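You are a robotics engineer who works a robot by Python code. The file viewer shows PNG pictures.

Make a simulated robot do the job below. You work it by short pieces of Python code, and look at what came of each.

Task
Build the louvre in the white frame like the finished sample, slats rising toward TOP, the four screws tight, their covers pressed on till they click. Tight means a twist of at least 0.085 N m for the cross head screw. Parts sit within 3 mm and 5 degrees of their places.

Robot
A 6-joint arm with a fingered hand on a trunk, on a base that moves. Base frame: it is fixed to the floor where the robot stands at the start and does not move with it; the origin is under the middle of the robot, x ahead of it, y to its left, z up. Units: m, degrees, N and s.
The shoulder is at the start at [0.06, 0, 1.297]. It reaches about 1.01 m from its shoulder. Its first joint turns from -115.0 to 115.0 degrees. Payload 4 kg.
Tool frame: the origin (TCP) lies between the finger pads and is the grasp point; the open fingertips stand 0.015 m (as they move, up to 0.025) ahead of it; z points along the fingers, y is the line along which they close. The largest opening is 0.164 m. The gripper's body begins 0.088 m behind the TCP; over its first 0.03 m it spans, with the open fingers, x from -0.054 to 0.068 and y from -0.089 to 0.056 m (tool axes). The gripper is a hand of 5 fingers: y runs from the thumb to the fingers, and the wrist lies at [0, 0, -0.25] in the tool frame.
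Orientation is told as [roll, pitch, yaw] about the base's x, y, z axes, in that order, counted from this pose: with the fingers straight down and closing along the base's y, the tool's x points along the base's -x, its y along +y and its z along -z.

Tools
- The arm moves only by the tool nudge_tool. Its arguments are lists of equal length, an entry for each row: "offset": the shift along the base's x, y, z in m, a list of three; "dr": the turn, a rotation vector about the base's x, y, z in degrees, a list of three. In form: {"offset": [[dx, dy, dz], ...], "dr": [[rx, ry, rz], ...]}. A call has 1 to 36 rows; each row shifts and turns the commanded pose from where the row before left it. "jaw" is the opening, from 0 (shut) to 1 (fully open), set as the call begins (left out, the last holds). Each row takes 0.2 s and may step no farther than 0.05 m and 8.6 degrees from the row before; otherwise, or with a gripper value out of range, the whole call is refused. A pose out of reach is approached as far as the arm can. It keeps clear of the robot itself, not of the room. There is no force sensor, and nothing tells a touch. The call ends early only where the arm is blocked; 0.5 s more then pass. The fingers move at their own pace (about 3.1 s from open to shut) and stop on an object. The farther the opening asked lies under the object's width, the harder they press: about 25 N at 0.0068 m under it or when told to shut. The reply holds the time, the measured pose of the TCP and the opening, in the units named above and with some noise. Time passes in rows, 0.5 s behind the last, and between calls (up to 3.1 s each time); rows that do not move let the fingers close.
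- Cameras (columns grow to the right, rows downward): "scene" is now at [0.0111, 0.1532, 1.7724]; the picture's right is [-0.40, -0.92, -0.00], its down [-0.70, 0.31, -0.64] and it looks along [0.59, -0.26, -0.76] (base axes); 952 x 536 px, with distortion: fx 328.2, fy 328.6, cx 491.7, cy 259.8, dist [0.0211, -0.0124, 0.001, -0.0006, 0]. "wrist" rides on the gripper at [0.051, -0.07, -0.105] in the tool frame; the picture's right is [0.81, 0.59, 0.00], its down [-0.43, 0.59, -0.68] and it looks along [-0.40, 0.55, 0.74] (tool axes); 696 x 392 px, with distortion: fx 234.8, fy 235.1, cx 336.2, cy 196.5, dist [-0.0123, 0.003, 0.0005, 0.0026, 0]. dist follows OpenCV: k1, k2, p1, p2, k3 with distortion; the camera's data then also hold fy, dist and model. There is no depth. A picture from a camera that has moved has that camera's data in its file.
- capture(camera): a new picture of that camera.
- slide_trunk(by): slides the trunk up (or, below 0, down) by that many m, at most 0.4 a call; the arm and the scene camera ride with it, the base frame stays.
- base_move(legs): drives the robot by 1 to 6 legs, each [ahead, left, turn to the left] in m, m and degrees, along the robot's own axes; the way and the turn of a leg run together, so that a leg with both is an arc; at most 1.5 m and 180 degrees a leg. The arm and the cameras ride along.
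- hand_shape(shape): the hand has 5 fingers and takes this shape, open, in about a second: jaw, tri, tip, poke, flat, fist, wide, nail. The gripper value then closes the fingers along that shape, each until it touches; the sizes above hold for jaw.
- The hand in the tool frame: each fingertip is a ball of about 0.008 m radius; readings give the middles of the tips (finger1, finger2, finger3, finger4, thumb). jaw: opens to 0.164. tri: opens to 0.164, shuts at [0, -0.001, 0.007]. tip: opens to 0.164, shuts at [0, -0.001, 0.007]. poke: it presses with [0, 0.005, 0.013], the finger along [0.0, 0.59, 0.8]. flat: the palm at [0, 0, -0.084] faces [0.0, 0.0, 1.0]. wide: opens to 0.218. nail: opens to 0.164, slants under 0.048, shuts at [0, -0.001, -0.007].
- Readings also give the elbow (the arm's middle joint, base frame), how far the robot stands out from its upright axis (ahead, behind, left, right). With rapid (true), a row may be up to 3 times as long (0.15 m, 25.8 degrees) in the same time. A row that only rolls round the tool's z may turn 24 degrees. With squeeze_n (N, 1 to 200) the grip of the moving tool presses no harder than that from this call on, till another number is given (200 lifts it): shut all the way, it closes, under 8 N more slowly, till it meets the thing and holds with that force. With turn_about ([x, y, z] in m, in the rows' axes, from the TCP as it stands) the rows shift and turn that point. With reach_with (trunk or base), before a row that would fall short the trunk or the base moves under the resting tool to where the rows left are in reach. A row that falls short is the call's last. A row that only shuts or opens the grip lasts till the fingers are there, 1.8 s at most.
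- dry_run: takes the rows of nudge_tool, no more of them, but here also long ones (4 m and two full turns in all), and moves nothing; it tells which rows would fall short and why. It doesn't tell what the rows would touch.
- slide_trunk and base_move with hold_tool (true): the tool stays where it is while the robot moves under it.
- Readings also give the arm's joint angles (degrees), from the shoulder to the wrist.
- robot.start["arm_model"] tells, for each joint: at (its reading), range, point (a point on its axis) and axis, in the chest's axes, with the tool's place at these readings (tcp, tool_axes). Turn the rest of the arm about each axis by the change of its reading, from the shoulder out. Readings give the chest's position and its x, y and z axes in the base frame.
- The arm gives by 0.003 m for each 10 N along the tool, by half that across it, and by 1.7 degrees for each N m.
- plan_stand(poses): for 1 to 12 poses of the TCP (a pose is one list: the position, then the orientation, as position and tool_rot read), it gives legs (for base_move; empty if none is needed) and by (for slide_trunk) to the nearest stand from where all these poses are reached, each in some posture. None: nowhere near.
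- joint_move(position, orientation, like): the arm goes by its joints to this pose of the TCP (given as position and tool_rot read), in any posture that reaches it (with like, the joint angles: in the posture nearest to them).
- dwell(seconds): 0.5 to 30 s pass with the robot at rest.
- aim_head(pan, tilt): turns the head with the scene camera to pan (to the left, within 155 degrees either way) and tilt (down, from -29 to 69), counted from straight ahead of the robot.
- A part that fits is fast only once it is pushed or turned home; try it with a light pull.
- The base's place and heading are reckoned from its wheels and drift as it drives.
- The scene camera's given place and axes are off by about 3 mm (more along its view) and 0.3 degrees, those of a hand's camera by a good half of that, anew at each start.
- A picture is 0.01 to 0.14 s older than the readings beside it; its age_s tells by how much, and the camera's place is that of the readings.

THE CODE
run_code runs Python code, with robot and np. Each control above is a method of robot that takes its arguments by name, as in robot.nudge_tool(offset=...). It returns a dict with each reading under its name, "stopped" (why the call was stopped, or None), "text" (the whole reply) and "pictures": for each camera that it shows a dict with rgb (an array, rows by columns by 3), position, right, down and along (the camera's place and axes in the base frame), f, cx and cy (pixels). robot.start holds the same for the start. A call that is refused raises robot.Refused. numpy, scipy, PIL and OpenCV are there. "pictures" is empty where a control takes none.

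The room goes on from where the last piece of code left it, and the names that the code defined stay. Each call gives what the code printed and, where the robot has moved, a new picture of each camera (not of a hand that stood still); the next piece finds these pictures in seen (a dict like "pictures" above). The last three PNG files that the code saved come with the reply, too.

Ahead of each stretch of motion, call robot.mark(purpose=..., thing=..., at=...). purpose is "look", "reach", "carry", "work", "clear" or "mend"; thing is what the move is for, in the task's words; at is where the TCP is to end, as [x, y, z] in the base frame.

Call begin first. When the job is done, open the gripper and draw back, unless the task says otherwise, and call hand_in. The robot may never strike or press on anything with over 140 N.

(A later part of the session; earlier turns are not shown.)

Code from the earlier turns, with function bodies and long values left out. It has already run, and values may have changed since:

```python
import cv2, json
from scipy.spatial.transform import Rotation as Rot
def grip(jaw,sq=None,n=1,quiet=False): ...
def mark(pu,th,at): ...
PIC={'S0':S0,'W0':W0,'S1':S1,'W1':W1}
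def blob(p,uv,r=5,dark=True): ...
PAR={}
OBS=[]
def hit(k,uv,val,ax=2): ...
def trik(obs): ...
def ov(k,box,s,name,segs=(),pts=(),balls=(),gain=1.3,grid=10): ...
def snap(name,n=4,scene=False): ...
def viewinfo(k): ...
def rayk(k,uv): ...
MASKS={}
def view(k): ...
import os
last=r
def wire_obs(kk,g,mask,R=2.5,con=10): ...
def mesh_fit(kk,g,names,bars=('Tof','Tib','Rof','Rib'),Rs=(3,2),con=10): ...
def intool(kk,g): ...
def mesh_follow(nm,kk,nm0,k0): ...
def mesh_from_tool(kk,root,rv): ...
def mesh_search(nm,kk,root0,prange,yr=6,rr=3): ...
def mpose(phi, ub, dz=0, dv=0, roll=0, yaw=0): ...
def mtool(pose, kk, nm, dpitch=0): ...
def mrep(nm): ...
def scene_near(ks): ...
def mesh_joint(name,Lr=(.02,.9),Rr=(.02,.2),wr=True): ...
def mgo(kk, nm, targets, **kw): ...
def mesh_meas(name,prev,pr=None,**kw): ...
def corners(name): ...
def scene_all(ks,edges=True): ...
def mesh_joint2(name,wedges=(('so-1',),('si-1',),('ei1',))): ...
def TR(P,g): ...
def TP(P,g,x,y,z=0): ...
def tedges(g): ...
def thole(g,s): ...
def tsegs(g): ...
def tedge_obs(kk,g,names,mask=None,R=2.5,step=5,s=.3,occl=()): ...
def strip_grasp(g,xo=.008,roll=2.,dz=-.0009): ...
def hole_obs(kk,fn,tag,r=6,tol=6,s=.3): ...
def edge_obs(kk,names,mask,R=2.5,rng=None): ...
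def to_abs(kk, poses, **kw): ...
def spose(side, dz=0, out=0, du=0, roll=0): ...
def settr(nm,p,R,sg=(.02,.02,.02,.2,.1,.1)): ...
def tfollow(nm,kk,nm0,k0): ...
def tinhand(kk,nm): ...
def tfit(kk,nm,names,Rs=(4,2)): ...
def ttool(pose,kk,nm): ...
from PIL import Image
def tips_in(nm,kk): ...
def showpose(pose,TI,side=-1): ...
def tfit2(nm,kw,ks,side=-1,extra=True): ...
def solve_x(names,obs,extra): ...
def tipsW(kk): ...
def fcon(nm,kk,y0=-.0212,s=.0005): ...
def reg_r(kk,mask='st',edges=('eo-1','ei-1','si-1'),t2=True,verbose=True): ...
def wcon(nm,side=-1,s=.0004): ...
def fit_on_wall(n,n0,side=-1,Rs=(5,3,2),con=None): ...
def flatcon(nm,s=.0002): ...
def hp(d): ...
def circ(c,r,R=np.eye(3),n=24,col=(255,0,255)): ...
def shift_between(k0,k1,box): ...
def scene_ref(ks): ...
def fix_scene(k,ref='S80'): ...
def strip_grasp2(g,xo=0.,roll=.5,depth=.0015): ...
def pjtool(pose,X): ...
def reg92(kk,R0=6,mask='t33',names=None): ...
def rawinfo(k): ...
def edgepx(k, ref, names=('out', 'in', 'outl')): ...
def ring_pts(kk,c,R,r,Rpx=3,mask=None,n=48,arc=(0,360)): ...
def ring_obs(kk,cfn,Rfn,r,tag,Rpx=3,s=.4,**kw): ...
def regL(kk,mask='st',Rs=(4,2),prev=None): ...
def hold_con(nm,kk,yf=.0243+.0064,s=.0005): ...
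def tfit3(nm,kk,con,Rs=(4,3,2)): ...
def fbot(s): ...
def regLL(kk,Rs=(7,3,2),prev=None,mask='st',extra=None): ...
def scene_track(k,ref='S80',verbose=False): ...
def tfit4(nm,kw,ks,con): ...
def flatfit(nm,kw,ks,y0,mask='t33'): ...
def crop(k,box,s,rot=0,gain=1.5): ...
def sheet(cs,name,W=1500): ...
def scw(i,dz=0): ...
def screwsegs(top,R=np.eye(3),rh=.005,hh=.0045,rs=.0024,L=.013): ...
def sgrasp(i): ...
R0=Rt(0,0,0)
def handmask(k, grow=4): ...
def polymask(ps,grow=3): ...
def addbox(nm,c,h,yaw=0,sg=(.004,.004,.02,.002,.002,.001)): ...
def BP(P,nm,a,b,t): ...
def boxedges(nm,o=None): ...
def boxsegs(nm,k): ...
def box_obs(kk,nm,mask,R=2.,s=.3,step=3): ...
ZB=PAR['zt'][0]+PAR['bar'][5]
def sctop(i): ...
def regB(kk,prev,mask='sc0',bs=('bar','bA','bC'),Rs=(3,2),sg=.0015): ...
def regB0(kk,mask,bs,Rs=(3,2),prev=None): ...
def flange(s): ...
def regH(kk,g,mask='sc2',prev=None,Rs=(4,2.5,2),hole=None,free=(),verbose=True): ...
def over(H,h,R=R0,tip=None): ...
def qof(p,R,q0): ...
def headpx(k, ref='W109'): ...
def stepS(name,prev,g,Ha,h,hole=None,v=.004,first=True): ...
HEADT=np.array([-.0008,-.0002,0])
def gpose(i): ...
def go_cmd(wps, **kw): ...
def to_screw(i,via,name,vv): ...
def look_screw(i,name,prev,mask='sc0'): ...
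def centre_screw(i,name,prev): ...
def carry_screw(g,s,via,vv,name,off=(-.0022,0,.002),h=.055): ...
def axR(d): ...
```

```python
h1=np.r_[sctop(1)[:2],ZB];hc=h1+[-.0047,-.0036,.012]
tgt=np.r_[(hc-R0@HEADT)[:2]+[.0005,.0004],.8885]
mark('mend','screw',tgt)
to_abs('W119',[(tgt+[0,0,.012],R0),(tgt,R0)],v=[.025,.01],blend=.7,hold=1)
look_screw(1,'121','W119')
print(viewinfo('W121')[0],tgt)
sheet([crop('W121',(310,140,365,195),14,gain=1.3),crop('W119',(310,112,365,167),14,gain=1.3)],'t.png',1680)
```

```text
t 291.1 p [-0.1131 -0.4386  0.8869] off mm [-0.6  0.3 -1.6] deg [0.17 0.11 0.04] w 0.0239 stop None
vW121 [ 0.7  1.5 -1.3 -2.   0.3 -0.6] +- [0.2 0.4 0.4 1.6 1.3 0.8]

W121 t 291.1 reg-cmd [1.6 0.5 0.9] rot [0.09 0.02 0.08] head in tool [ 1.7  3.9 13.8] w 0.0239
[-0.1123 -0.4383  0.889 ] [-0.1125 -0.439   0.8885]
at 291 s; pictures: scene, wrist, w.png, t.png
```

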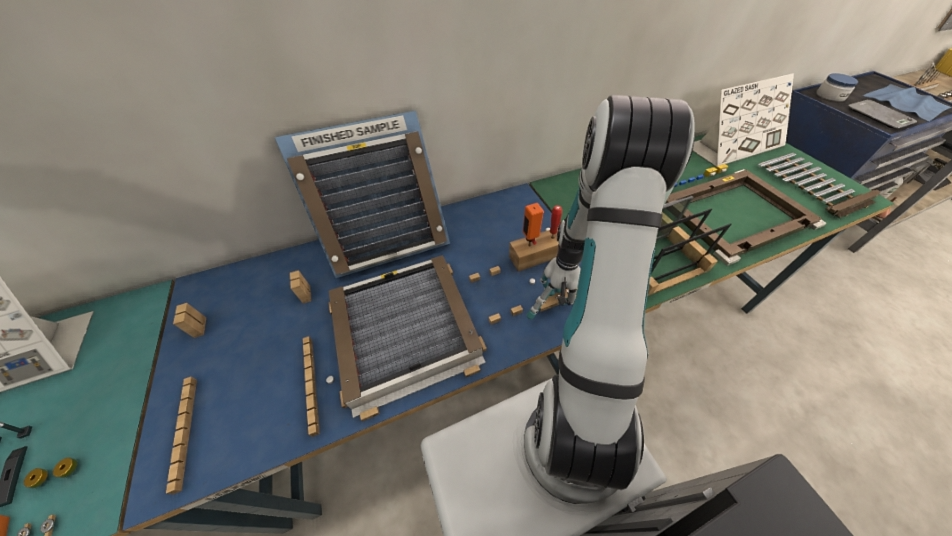

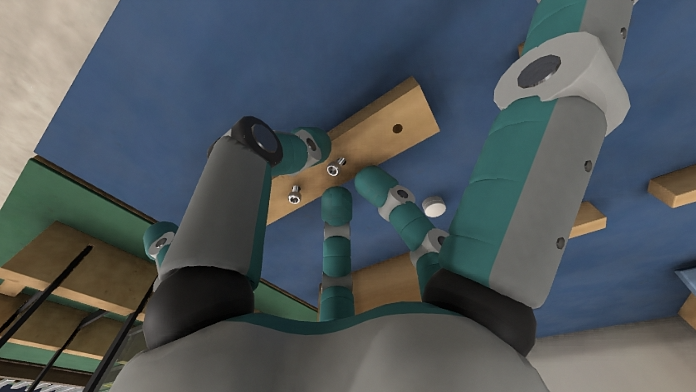

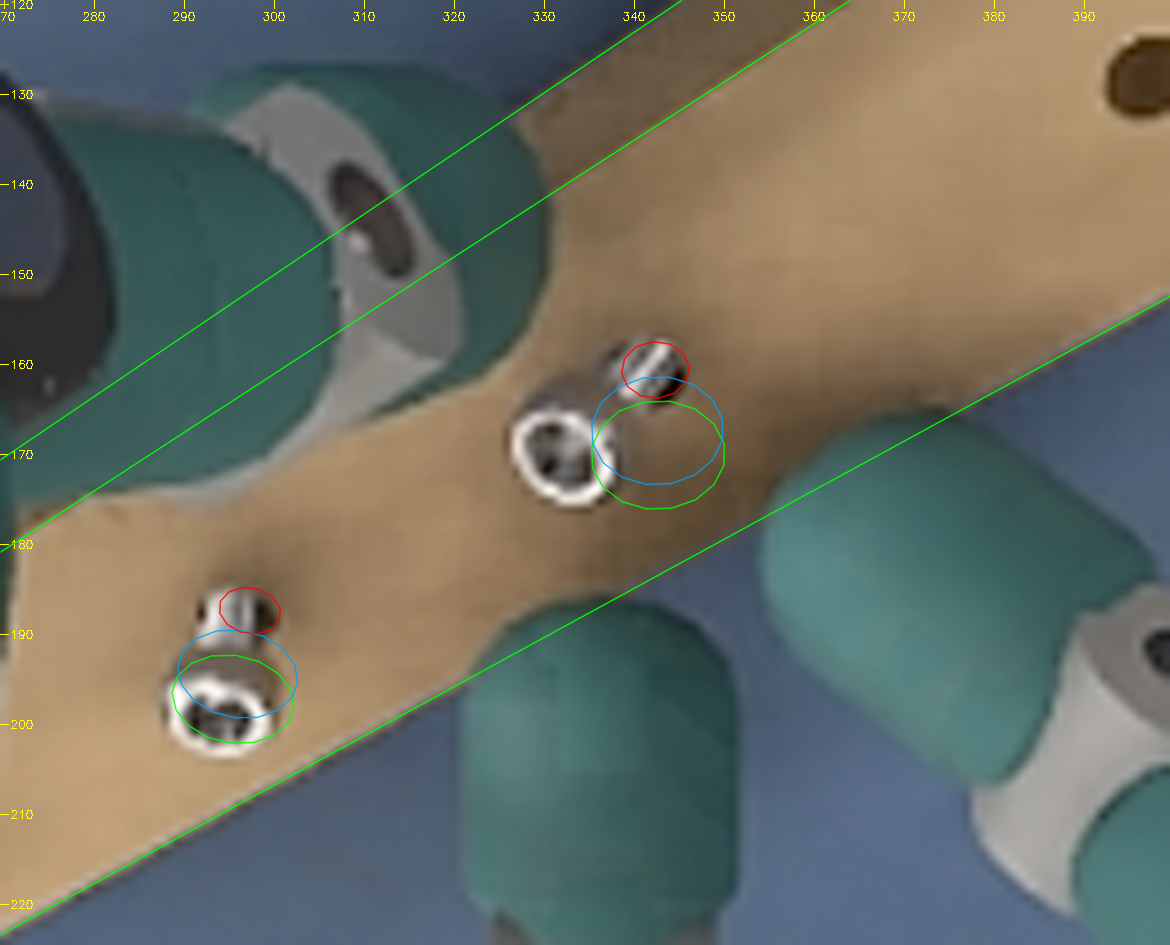

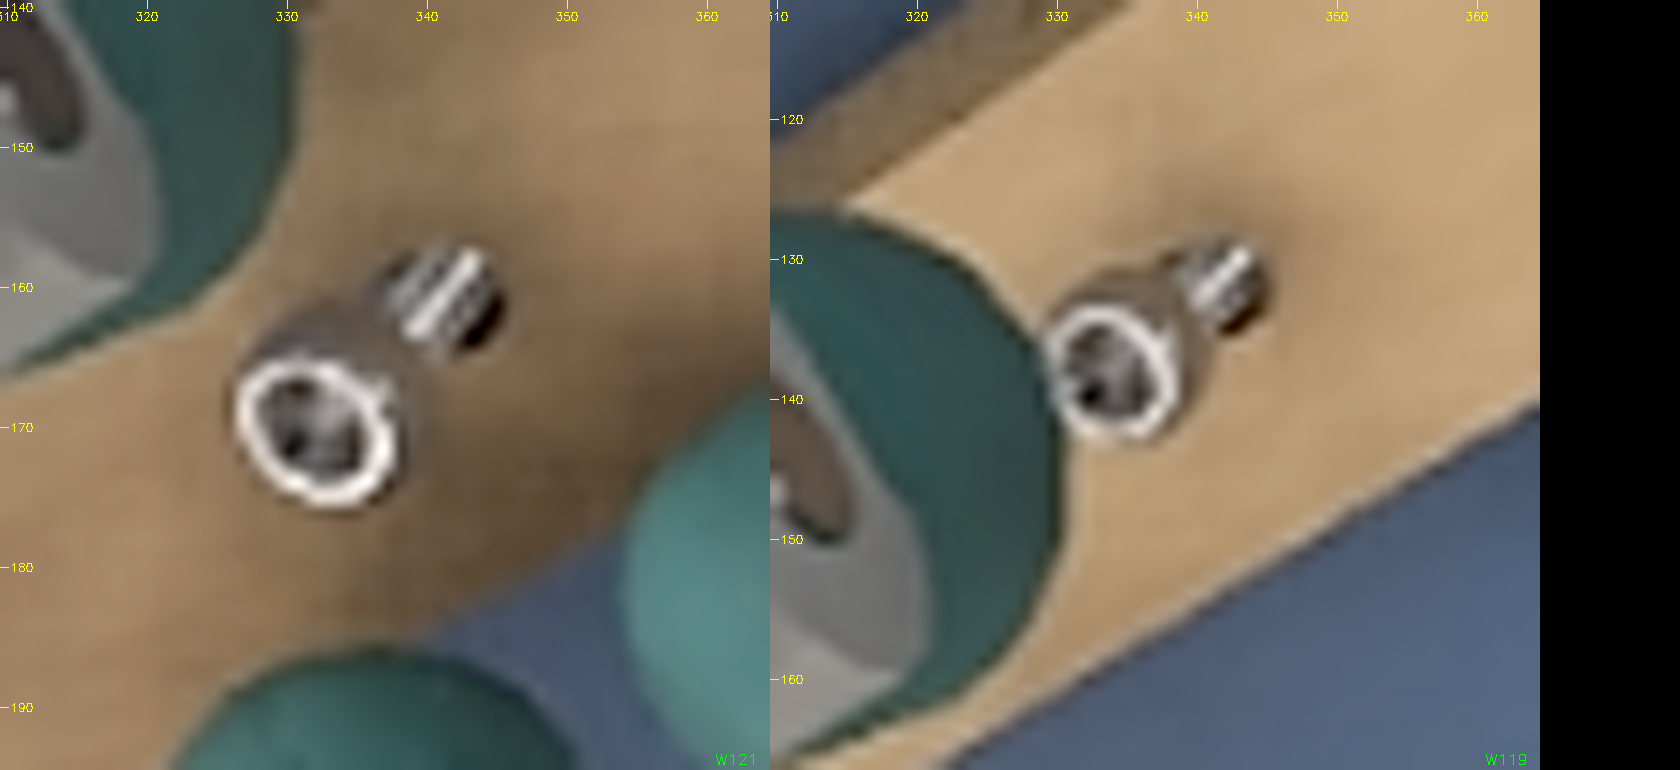

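```python
X,r=trik([('W121',(332.1,170.3)),('W119',(333.7,138.1))]);print(np.round((X-h1)*1e3,1),r)
for z in (.011,.012,.013,.014,.015):
    print(z,np.round((hit('W121',(332.1,170.3),ZB+z)-h1)*1e3,1),np.round((hit('W119',(333.7,138.1),ZB+z)-h1)*1e3,1))
for k,uv in (('W121',(396.5,128)),('W119',(388.3,102.3))):
    b=blob(PIC[k],uv,7);b=blob(PIC[k],b,7);print(k,b,np.round((hit(k,b,ZB)-np.r_[sctop(0)[:2],ZB])*1e3,2))
# upright reference: screw 2 and earlier views of screw 1
for z in (.011,.012,.013):
    print(z,'s2',np.round((hit('W121',(294,199.5),ZB+z)-np.r_[sctop(2)[:2],ZB])*1e3,1),'s1 before',np.round((hit('W116',(334.6,177.0),ZB+z)-h1)*1e3,1),np.round((hit('W115',(334.2,169.2),ZB+z)-h1)*1e3,1),'s0',np.round((hit('W104',(336.9,176.6),ZB+z)-np.r_[sctop(0)[:2],ZB])*1e3,1))
p,R=viewinfo('W121')
for z in (.012,.013,.014): print(np.round(R.T@(hit('W121',(332.1,170.3),ZB+z)-p)*1e3,1))
p,R=viewinfo('W104');print('ref',np.round(R.T@(hit('W104',(336.9,176.6),ZB+.012)-p)*1e3,1))
p,R=viewinfo('W107');print('held',[np.round(R.T@(hit('W107',(333.3,178),p[2]-d)-p)*1e3,1) for d in (.004,.005,.006)])
```

```text
[-5.  -4.5 12.7] [0.0, 0.0]
0.011 [-4.  -5.2 11. ] [-4.3 -5.  11. ]
0.012 [-4.6 -4.8 12. ] [-4.7 -4.7 12. ]
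0.013 [-5.2 -4.3 13. ] [-5.1 -4.4 13. ]
0.014 [-5.8 -3.9 14. ] [-5.6 -4.  14. ]
0.015 [-6.4 -3.4 15. ] [-6.  -3.7 15. ]
W121 (np.float64(397.1166143907121), np.float64(128.15771733533074)) [-0.04 -0.36  0.  ]
W119 (np.float64(388.1304575925386), np.float64(102.1735354124162)) [ 0.14 -0.37  0.  ]
0.011 s2 [ 0.8 -2.  11. ] s1 before [ 0.5 -1.3 11. ] [ 0.7 -1.3 11. ] s0 [ 0.7 -1.  11. ]
0.012 s2 [ 0.1 -1.2 12. ] s1 before [-0.1 -0.8 12. ] [ 0.1 -0.8 12. ] s0 [ 0.1 -0.5 12. ]
0.013 s2 [-0.5 -0.4 13. ] s1 before [-0.8 -0.3 13. ] [-0.5 -0.4 13. ] s0 [-0.6 -0.1 13. ]
[-3.1 -0.8 13.2]
[-2.6 -1.3 12.2]
[-2.2 -1.9 11.2]
ref [-0.5  0.8  6.4]
held [array([-1.7, -1.2,  4. ]), array([-2.2, -0.6,  5. ]), array([-2.6,  0.1,  6. ])]
at 291 s; pictures: none, as the robot has not moved
```

```python
p,R=viewinfo('W121');tgt=np.r_[p[:2]+[-.0011,-.001],.884]
to_abs('W121',[(tgt,R)],v=.008)
grip(.068,2,4)
look_screw(1,'122','W121');print(last['fingertips'],viewinfo('W122')[0])
sheet([crop('W122',(310,145,365,200),14,gain=1.3),crop('W121',(310,140,365,195),14,gain=1.3)],'t.png',1680);os.remove('w.png')
```

```text
t 291.8 p [-0.1146 -0.4388  0.8829] off mm [-1.2  0.5 -1.1] deg [ 0.09  0.1  -0.06] w 0.0239 stop None
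t 293.1 p [-0.1162 -0.4379  0.8827] err mm [-1.2  2.  -0.4] deg [  0.09   0.1  -89.65] w 0.0114
vW122 [ 0.6  2.7 -2.5  6.2 -5.5 -3.8] +- [0.2 0.3 0.3 1.3 1.  0.8]
W122 bbar -0.5/0.1 | W122 bbar -0.6/0.1 | W122 bbA 1.1/0.8 | W122 bbC 0.5/0.0
W122 t 293.1 reg-cmd [0.3 1.2 3. ] rot [ 0.07  0.62 -0.03] head in tool [ 2.1  6.3 10.9] w 0.0114
[[0.1135, -0.036, -0.0119], [0.0076, 0.0114, 0.006], [-0.0081, 0.0112, 0.0072], [-0.1131, -0.0358, -0.0109], [-0.0001, -0.0129, 0.006]] [-0.1147 -0.4387  0.8861]
at 293 s; pictures: scene, wrist, t.png
```

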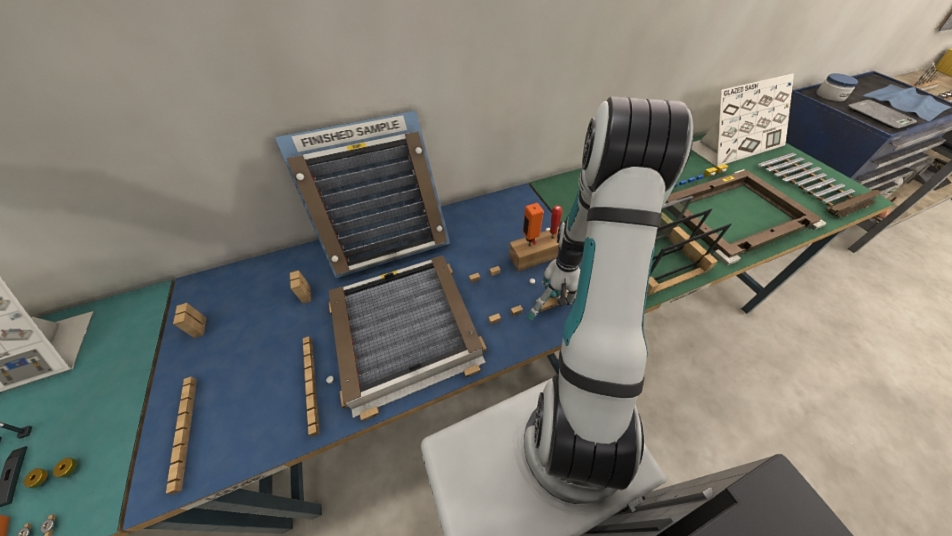

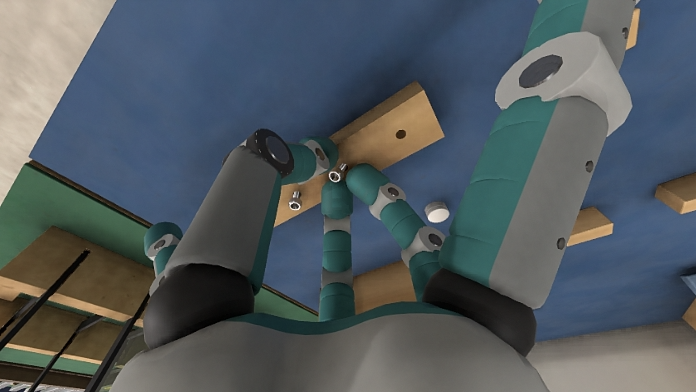

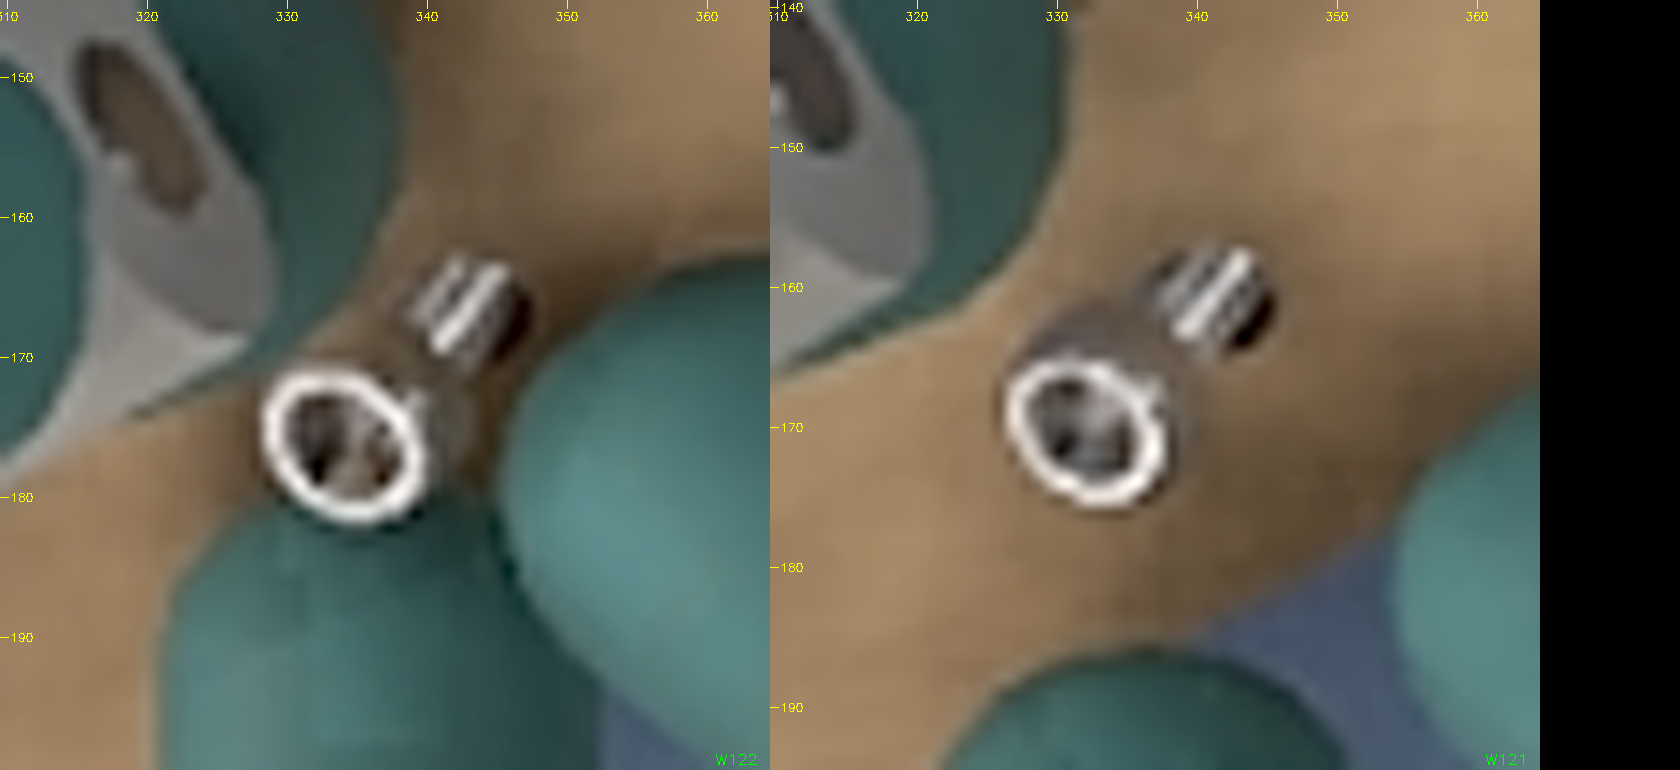

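```python
look_=lambda kk,mask,prev:(regB0(kk,mask,('bar','bA','bC','bD'),Rs=(4,3,2),prev=prev))
OBS[:]=[o for o in OBS if o[1]!='W122']
MASKS['sc01']=MASKS['sc0']|MASKS['sc1'] if MASKS['sc0'].dtype==bool else np.maximum(MASKS['sc0'],MASKS['sc1'])
print(MASKS['sc0'].dtype,MASKS['sc0'][190,335],MASKS['sc0'][20,350],MASKS['sc1'][20,350])
m=MASKS['sc1'].astype(bool);im=PIC['W122']['rgb'].copy();im[m]=im[m]//2+[100,0,0];Image.fromarray(cv2.resize(im,None,fx=2,fy=2)).save('w.png')
regB0('W122','sc1',('bar','bA','bC','bD'),Rs=(3,2),prev='W121')
p,R=viewinfo('W122');print(p,np.round((p-PIC['W122']['cmd'][0])*1e3,1))
b=blob(PIC['W122'],(400.5,134),7);b=blob(PIC['W122'],b,7);print(b,np.round((hit('W122',b,ZB)-np.r_[sctop(0)[:2],ZB])*1e3,2))
Xh=hit('W122',(334,176.3),ZB+.0127);print(np.round((Xh-h1)*1e3,1),np.round(R.T@(Xh-p)*1e3,1))
```

```text
bool True False False
vW122 [ 0.6  2.7 -2.6  6.  -5.5 -3.6] +- [0.2 0.3 0.3 1.2 1.  0.8]
W122 bbar -0.6/0.1 | W122 bbar 0.5/0.2 | W122 bbar -0.6/0.1 | W122 bbA -0.1/1.3 | W122 bbA 1.0/0.6 | W122 bbC 0.5/0.0
[-0.1147 -0.4387  0.8861] [0.3 1.2 3. ]
(np.float64(400.4657965501411), np.float64(133.9260400953193)) [ 0.27 -0.57  0.  ]
[-4.8 -5.3 12.7] [-3.2  1.5  9.6]
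at 293 s; pictures: w.png
```

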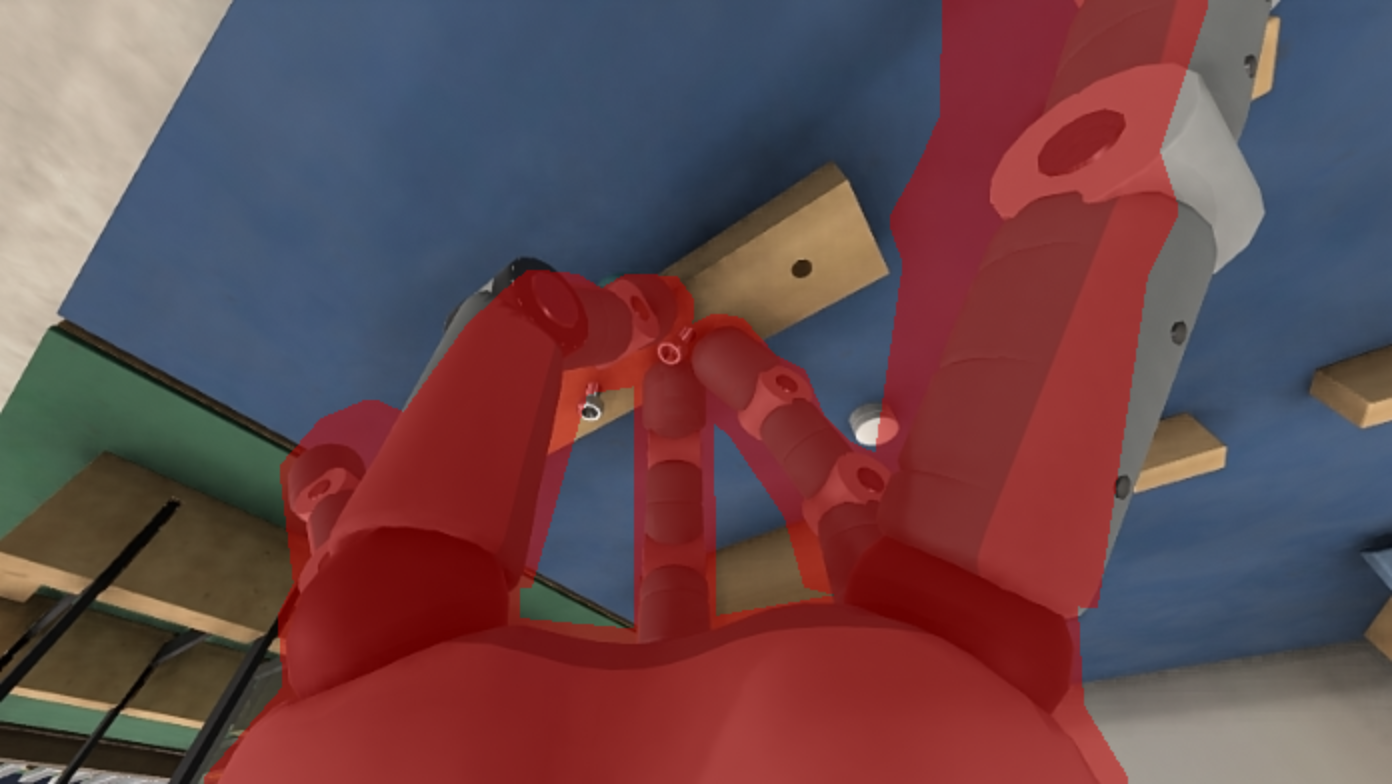

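```python
OBS[:]=[o for o in OBS if o[1]!='W122']
regB0('W122','sc01',('bar','bA','bC','bD'),Rs=(3,2),prev='W121')
p,R=viewinfo('W122');print(p,np.round((p-PIC['W122']['cmd'][0])*1e3,1),np.round(Rot.from_matrix(R@R0.T).as_rotvec(degrees=True),2))
print(b,np.round((hit('W122',b,ZB)-np.r_[sctop(0)[:2],ZB])*1e3,2))
Xh=hit('W122',(334,176.3),ZB+.0127);print(np.round((Xh-h1)*1e3,1),np.round(R.T@(Xh-p)*1e3,1))
print(np.round((hit('W122',(295.2,205.2),ZB+.012)-np.r_[sctop(2)[:2],ZB])*1e3,1))
ov('W122',(0,0,696,392),2,'w.png',segs=sum([boxsegs(b_,'W122') for b_ in('bar','bA','bC','bD')],[]),grid=50,gain=1.3)
print([ (k,np.round(rawinfo(k)[0],4),np.round(Rot.from_matrix(rawinfo(k)[1]@R0.T).as_rotvec(degrees=True),2)) for k in('W119','W121','W122')])
```

```text
vW122 [ 0.6  2.7 -2.6  6.  -5.5 -3.6] +- [0.2 0.3 0.3 1.2 1.  0.8]
W122 bbar -0.6/0.1 | W122 bbar 0.5/0.2 | W122 bbar -0.6/0.1 | W122 bbA 1.0/0.6 | W122 bbC 0.5/0.0
[-0.1147 -0.4387  0.8861] [0.3 1.2 3. ] [ 0.07  0.61 -0.04]
(np.float64(400.4657965501411), np.float64(133.9260400953193)) [ 0.28 -0.57  0.  ]
[-4.8 -5.3 12.7] [-3.2  1.5  9.6]
[ 0.3 -2.4 12. ]
[('W119', array([-0.1129, -0.44  ,  0.9251]), array([0.11, 0.05, 0.07])), ('W121', array([-0.1131, -0.4386,  0.8869]), array([0.17, 0.11, 0.04])), ('W122', array([-0.1143, -0.4388,  0.8829]), array([0.17, 0.11, 0.02]))]
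at 293 s; pictures: w.png
```

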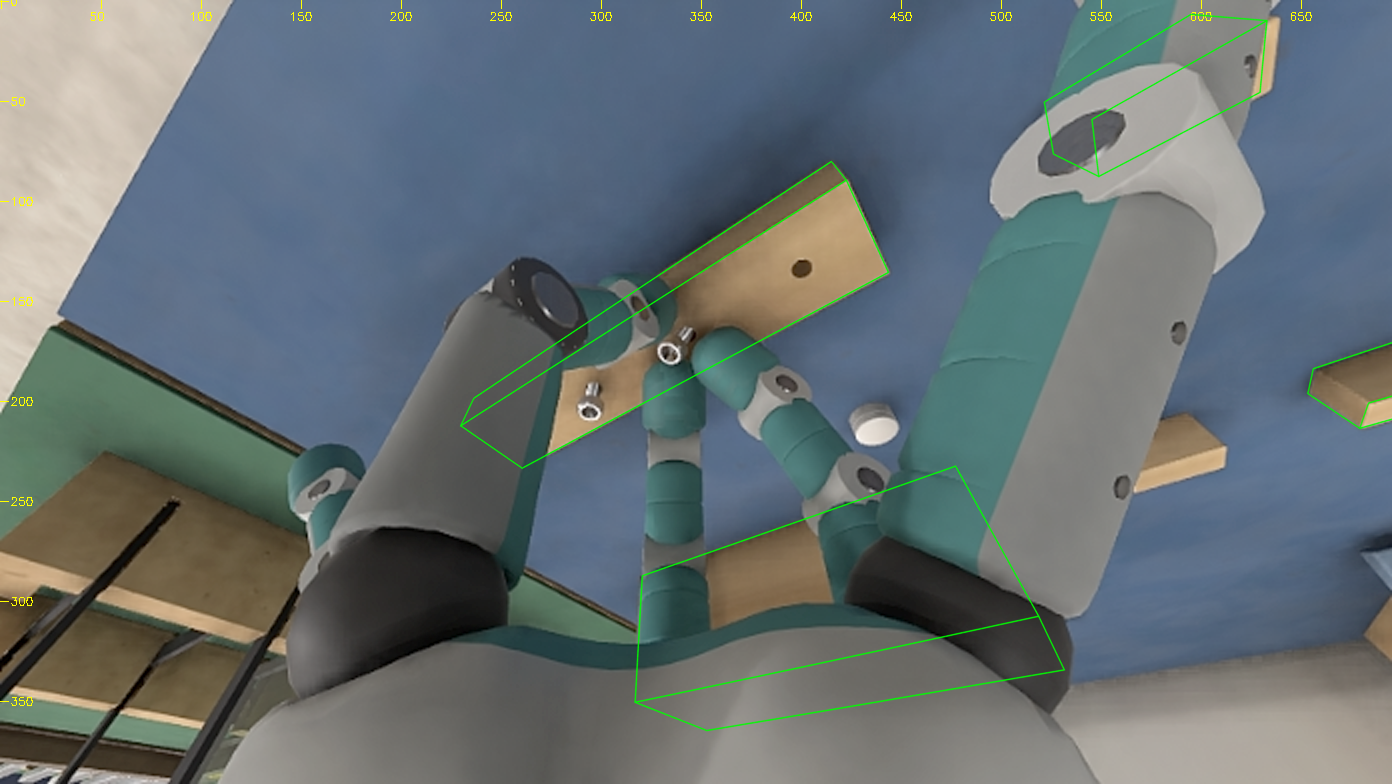

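```python
OBS[:]=[o for o in OBS if o[1]!='W122']
regB0('W122','sc01',('bar','bC','bD'),Rs=(3,2),prev='W121')
p,R=viewinfo('W122');print(p,np.round((p-PIC['W122']['cmd'][0])*1e3,1),np.round(Rot.from_matrix(R@R0.T).as_rotvec(degrees=True),2))
print(b,np.round((hit('W122',b,ZB)-np.r_[sctop(0)[:2],ZB])*1e3,2))
Xh=hit('W122',(334,176.3),ZB+.0127);print(np.round((Xh-h1)*1e3,1),np.round(R.T@(Xh-p)*1e3,1))
print(np.round((hit('W122',(295.2,205.2),ZB+.012)-np.r_[sctop(2)[:2],ZB])*1e3,1))
print(np.round(R.T@(h1+[0,-.0004,0]-p)*1e3,1))
```

```text
vW122 [ 0.3  0.6 -0.1 -1.6  0.5 -1. ] +- [0.2 0.4 0.4 1.6 1.3 0.8]

[-0.1136 -0.4388  0.8836] [1.4 1.1 0.5] [0.1  0.05 0.08]
(np.float64(400.4657965501411), np.float64(133.9260400953193)) [ 0.05 -0.47  0.  ]
[-5.2 -4.2 12.7] [-2.1 -0.   7.1]
[-0.1 -0.6 12. ]
[ 1.8  5.2 19.8]
at 293 s; pictures: none, as the robot has not moved
```

```python
grip(.04,2,3)
snap('123',4);print(last['gripper_width'],last['fingertips'])
p,R=viewinfo('W122');tgt=p+[.0053,.0026,-.0002]
mark('mend','screw',tgt)
to_abs('W122',[(tgt,R)],v=.005)
def lookB(name,prev,mask='sc01',bs=('bar','bC','bD'),n=6,scene=False):
    kk='W'+name;snap(name,n,scene=scene);regB0(kk,mask,bs,Rs=(4,3,2),prev=prev);p,R=viewinfo(kk)
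    print(kk,'t',last['clock'],'p',np.round(p,4),'reg-cmd',np.round((p-PIC[kk]['cmd'][0])*1e3,1),'rot',np.round(Rot.from_matrix(R@R0.T).as_rotvec(degrees=True),2),'w',last['gripper_width'],np.round(np.array(last['fingertips'])[[1,2,4]]*1e3,1).tolist());return p,R
p,R=lookB('124','W122');print('hole in tool',np.round(R.T@(h1+[0,-.0004,0]-p)*1e3,1))
sheet([crop(k,(315,150,355,195),14,gain=1.3) for k in('W122','W123','W124')],'t.png',1680)
```

```text
t 294.4 p [-0.1163 -0.4379  0.8829] err mm [-1.3  2.  -0.2] deg [  0.09   0.1  -89.65] w 0.0093
0.0093 [[0.1047, -0.0336, -0.0036], [0.0067, 0.0103, 0.006], [-0.008, 0.0104, 0.0068], [-0.1093, -0.0354, -0.0073], [-0.0002, -0.0111, 0.0056]]
t 295.1 p [-0.1107 -0.4367  0.884 ] off mm [-2.4 -0.5  0.6] deg [ 0.08  0.07 -0.15] w 0.0093 stop None
vW124 [ 0.7  0.8  1.1 -1.4  1.  -2.5] +- [0.2 0.4 0.3 1.6 1.  0.8]

W124 t 295.1 p [-0.1091 -0.4369  0.8839] reg-cmd [0.6 0.4 0.9] rot [0.09 0.1  0.08] w 0.0093 [[6.9, 9.4, 6.2], [-8.0, 10.4, 6.8], [-0.2, -11.1, 5.6]]
hole in tool [-0.1  0.7 20.1]
at 295 s; pictures: scene, wrist, t.png
```

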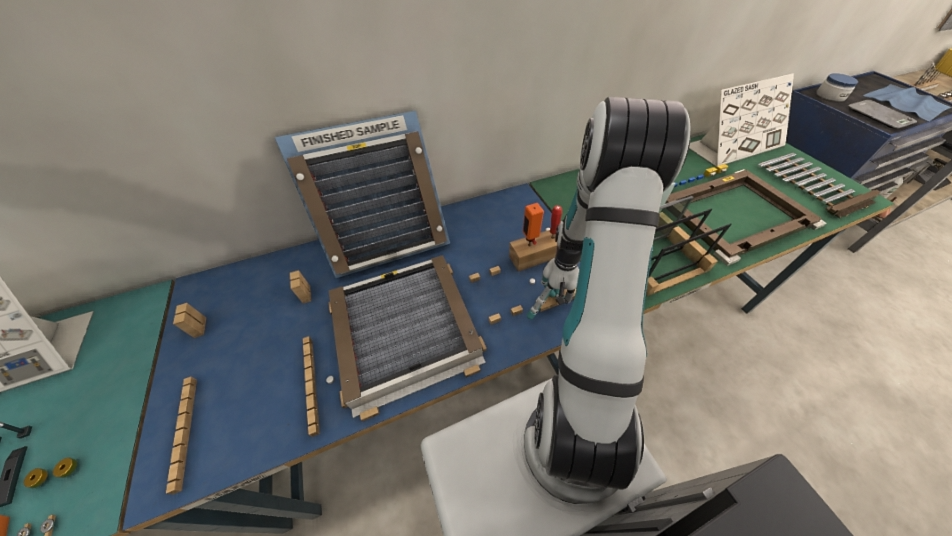

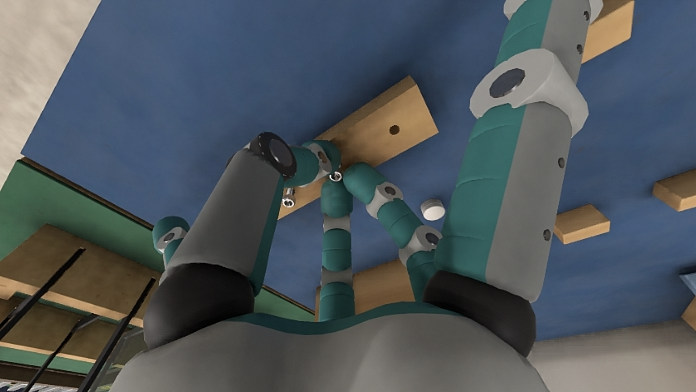

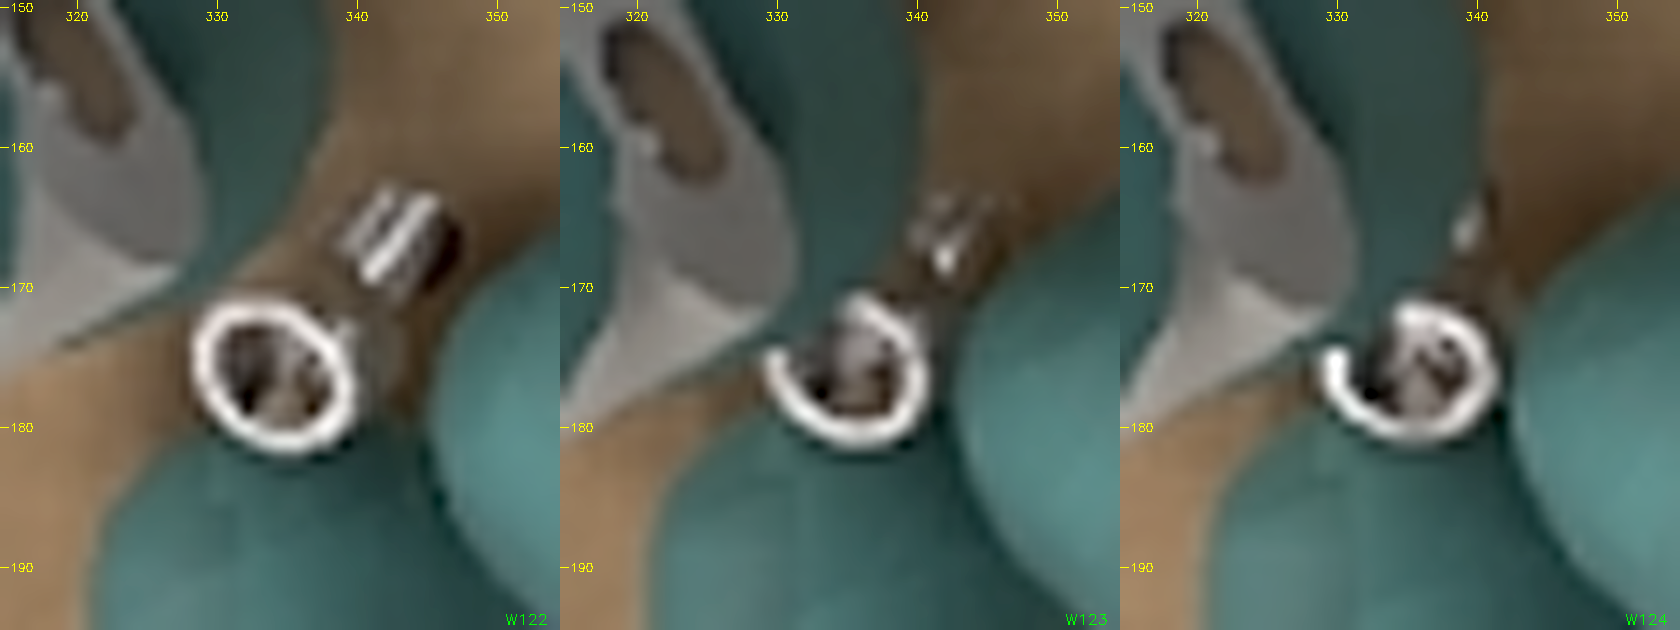

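```python
p,R=viewinfo('W124');h1t=h1+[0,-.0004,0]
for z in (.012,.0127,.0135,.0143):
    Xh=hit('W124',(335.3,176.0),ZB+z);print(z,np.round((Xh-h1t)*1e3,1),np.round(R.T@(Xh-p)*1e3,1))
Xh=hit('W124',(335.3,176.0),ZB+.0127);d=Xh-h1t
ov('W124',(318,152,354,190),22,'a.png',segs=circ(h1t,.0031)+circ(Xh,.004,axR(d),col=(0,255,0))+circ(Xh-d/np.linalg.norm(d)*.0037,.00475,axR(d),col=(0,160,255))+circ(h1t,.0025,axR(d),col=(255,0,0)),grid=5,gain=1.8)
sheet([np.array(Image.open('a.png')),crop('W124',(318,152,354,190),22,gain=1.8)],'t.png',1680);os.remove('a.png')
```

```text
0.012 [ 0.2 -1.6 12. ] [-1.7  0.8  8.1]
0.0127 [-0.2 -1.3 12.7] [-1.4  0.4  7.4]
0.0135 [-0.7 -0.9 13.5] [-1.  -0.1  6.6]
0.0143 [-1.2 -0.6 14.3] [-0.7 -0.6  5.8]
at 295 s; pictures: t.png
```

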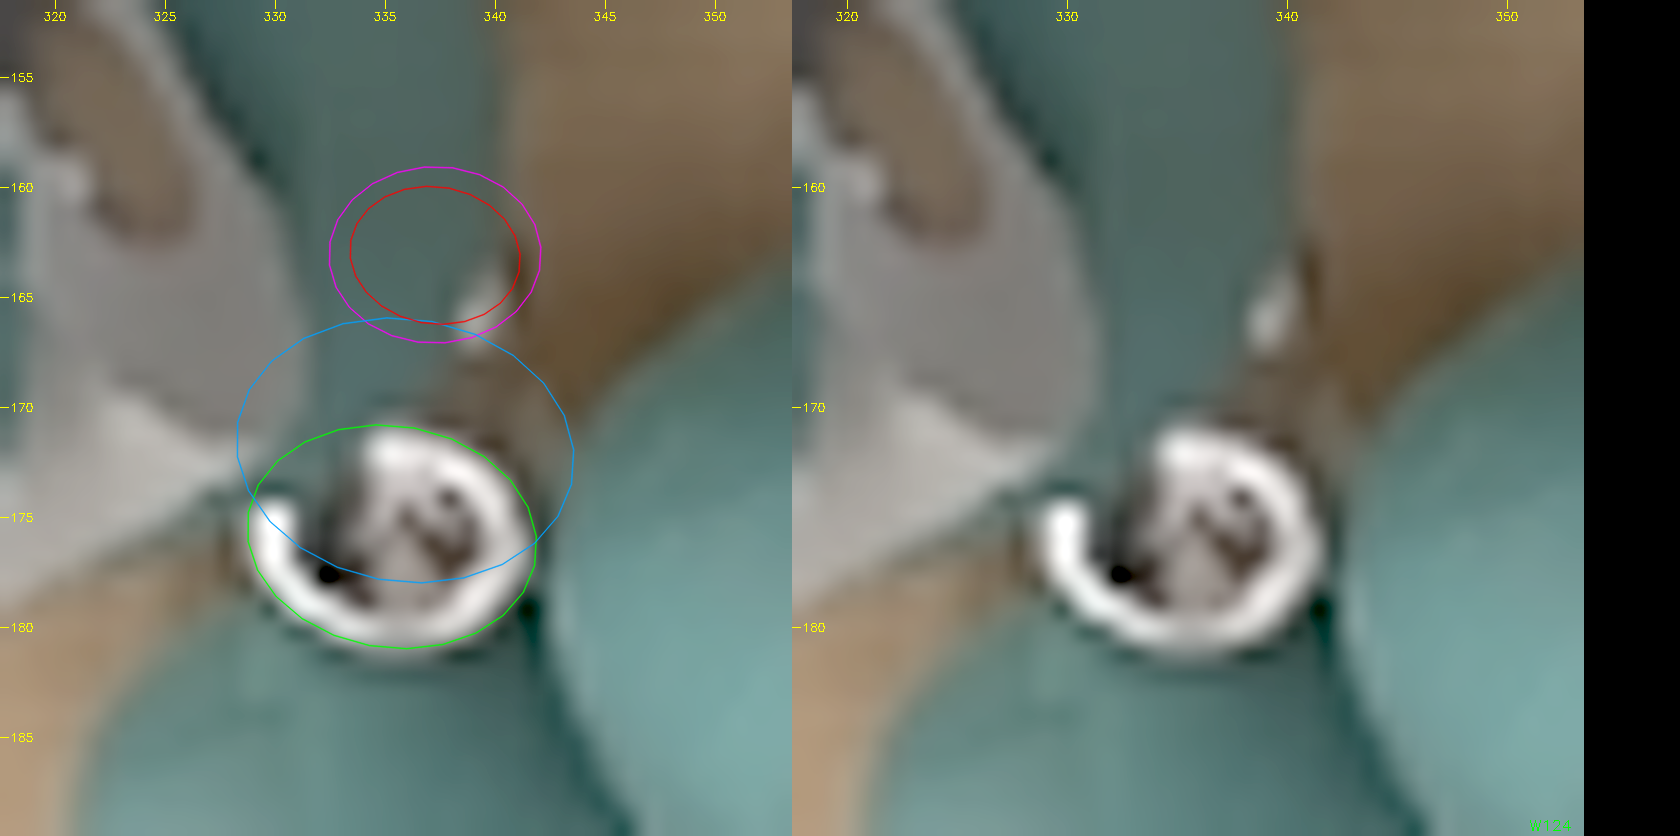

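```python
p,R=viewinfo('W124')
to_abs('W124',[(p+[.0003,.001,0],R)],v=.005)
p,R=lookB('125','W124');print('hole in tool',np.round(R.T@(h1t-p)*1e3,1))
mark('carry','screw',p+[0,0,.008])
to_abs('W125',[(p+[0,0,.008],R)],v=.008)
p,R=lookB('126','W125');print('hole in tool',np.round(R.T@(h1t-p)*1e3,1))
sheet([crop(k,(315,150,355,195),14,gain=1.5) for k in('W124','W125','W126')],'t.png',1680)
```

```text
t 295.5 p [-0.1095 -0.4359  0.8834] off mm [-0.8 -0.  -0.5] deg [-0.01 -0.05 -0.04] w 0.0093 stop None
vW125 [ 0.8  0.3  0.6 -0.4  0.4 -0.3] +- [0.2 0.4 0.3 1.6 1.  0.8]

W125 t 295.5 p [-0.1085 -0.4356  0.8832] reg-cmd [0.9 0.6 0.3] rot [0.07 0.03 0.07] w 0.0093 [[6.9, 9.4, 6.2], [-6.6, 9.7, 6.9], [-0.2, -11.1, 5.6]]
hole in tool [-1.4  0.  19.4]
t 296.1 p [-0.1094 -0.4363  0.8903] off mm [-0.9 -0.6 -0.9] deg [ 0.11  0.03 -0.09] w 0.0093 stop None
vW126 [ 1.2  0.1 -0.8 -1.5  0.4 -2. ] +- [0.2 0.4 0.3 1.6 1.1 0.8]

W126 t 296.1 p [-0.1089 -0.4351  0.8911] reg-cmd [0.5 1.1 0.1] rot [0.08 0.03 0.08] w 0.0093 [[6.9, 9.4, 6.2], [-6.6, 9.7, 6.9], [-0.2, -11.1, 5.6]]
hole in tool [-1.9  0.4 27.3]
at 296 s; pictures: scene, wrist, t.png
```

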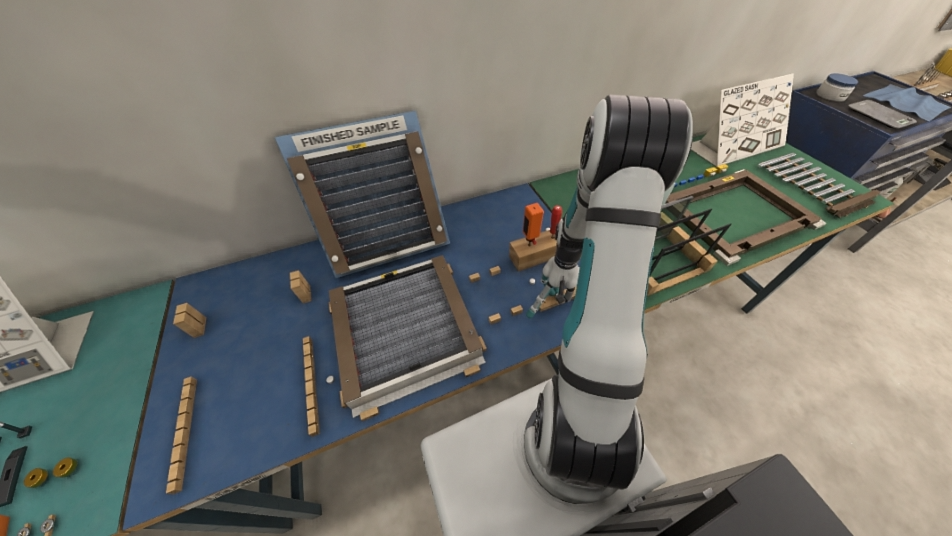

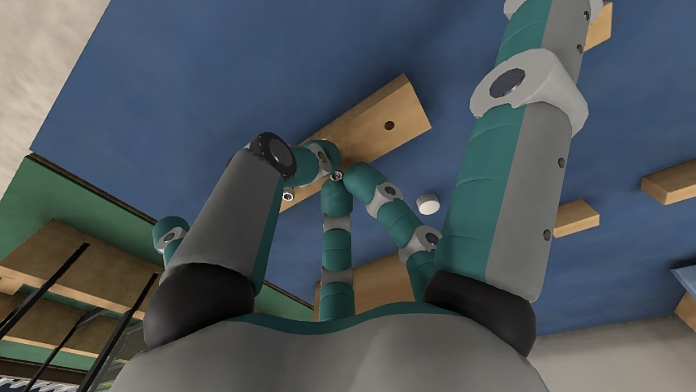

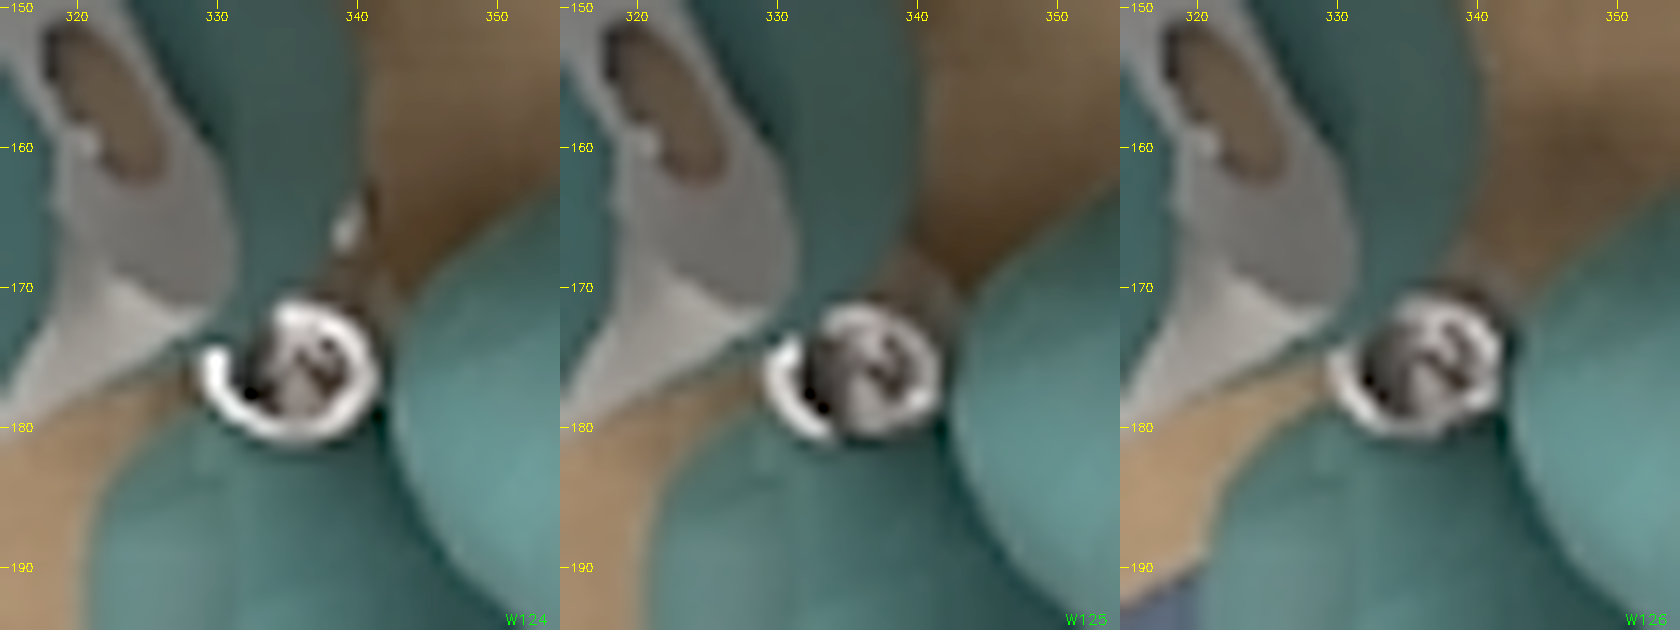

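```python
snap('127',12);view('W127');PAR['vW127']=PAR['vW126'].copy()
from scipy.ndimage import map_coordinates
def ringpts(k,c,rs=(3.5,7.5)):
    g=PIC[k]['rgb'].astype(float);g=g[...,0]*.7+g[...,2]*.3
    out=[]
    for a in np.radians(np.arange(0,360,10)):
        r=np.arange(rs[0],rs[1],.05);v=map_coordinates(g,[c[1]+r*np.sin(a)*.85,c[0]+r*np.cos(a)],order=3);i=v.argmax()
        if 0<i<len(r)-1: out.append((c[0]+r[i]*np.cos(a),c[1]+r[i]*np.sin(a)*.85,v[i]))
    return np.array(out)
from scipy.optimize import least_squares
def fithead(k,c,zt=.007,thr=130,r0=.00335,show=None):
    P=ringpts(k,c);P=P[P[:,2]>thr];p,R=viewinfo(k)
    def model(x):
        C=hit(k,x[:2],p[2]-zt);n=np.array([x[2],x[3],1.]);n/=np.linalg.norm(n);return C,n
    rays=[rayk(k,q[:2]) for q in P]
    def res(x):
        C,n=model(x);e=[np.linalg.norm(o+d*((C-o)@n)/(d@n)-C)-x[4]*1e-3 for o,d in rays]
        return np.r_[np.array(e)/.0001,(x[4]-r0*1e3)/.15]
    s=least_squares(res,[c[0],c[1],0,0,r0*1e3],loss='soft_l1');C,n=model(s.x);J=s.jac;sd=np.sqrt(np.diag(np.linalg.inv(J.T@J)))
    print(k,len(P),'px',np.round(s.x[:2],1),'lean u,v deg',np.round(np.degrees(np.arctan(s.x[2:4])),1),'+-',np.round(np.degrees(sd[2:4]),1),'r',round(s.x[4],2),'rms',round(np.sqrt(np.mean(s.fun**2))*.1,3))
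    return C,n,s.x[4]*1e-3,P
cs=[]
for k,c,zt in(('W104',(336.9,176.6),.0064),('W116',(334.6,177),.0077),('W122',(334,176.3),.0071),('W124',(335.3,176),.0073),('W125',(335.6,176),.007),('W126',(336,175.7),.007),('W127',(336,175.7),.007)):
    C,n,r,P=fithead(k,c,zt)
    ov(k,(324,164,348,188),17,'a.png',segs=circ(C,r,axR(n),col=(0,255,0)),grid=5,gain=1.3);im=np.array(Image.open('a.png'))
    for q in P: cv2.circle(im,(int((q[0]-324+.5)*17),int((q[1]-164+.5)*17)),2,(255,0,0),-1)
    cs.append(im)
sheet(cs,'t.png',1680);os.remove('a.png')
```

```text
W104 28 px [336.9 176.4] lean u,v deg [-3.7  2.1] +- [2.1 2.2] r 3.21 rms 0.242
W116 33 px [334.4 177. ] lean u,v deg [2.6 5. ] +- [1.6 2.2] r 3.21 rms 0.226
W122 36 px [334.  176.4] lean u,v deg [-16.2 -16.2] +- [1.3 1.3] r 3.26 rms 0.057
W124 30 px [335.1 176.2] lean u,v deg [ 1.4 -2.3] +- [1.5 1.5] r 3.16 rms 0.072
W125 15 px [335.5 176.4] lean u,v deg [0.8 2.1] +- [5.3 2.3] r 3.15 rms 0.081
W126 17 px [335.8 175.9] lean u,v deg [6.2 1.7] +- [2.8 2.5] r 3.2 rms 0.1
W127 16 px [335.8 175.9] lean u,v deg [6.2 1.9] +- [2.8 2.7] r 3.19 rms 0.103
at 296 s; pictures: t.png
```

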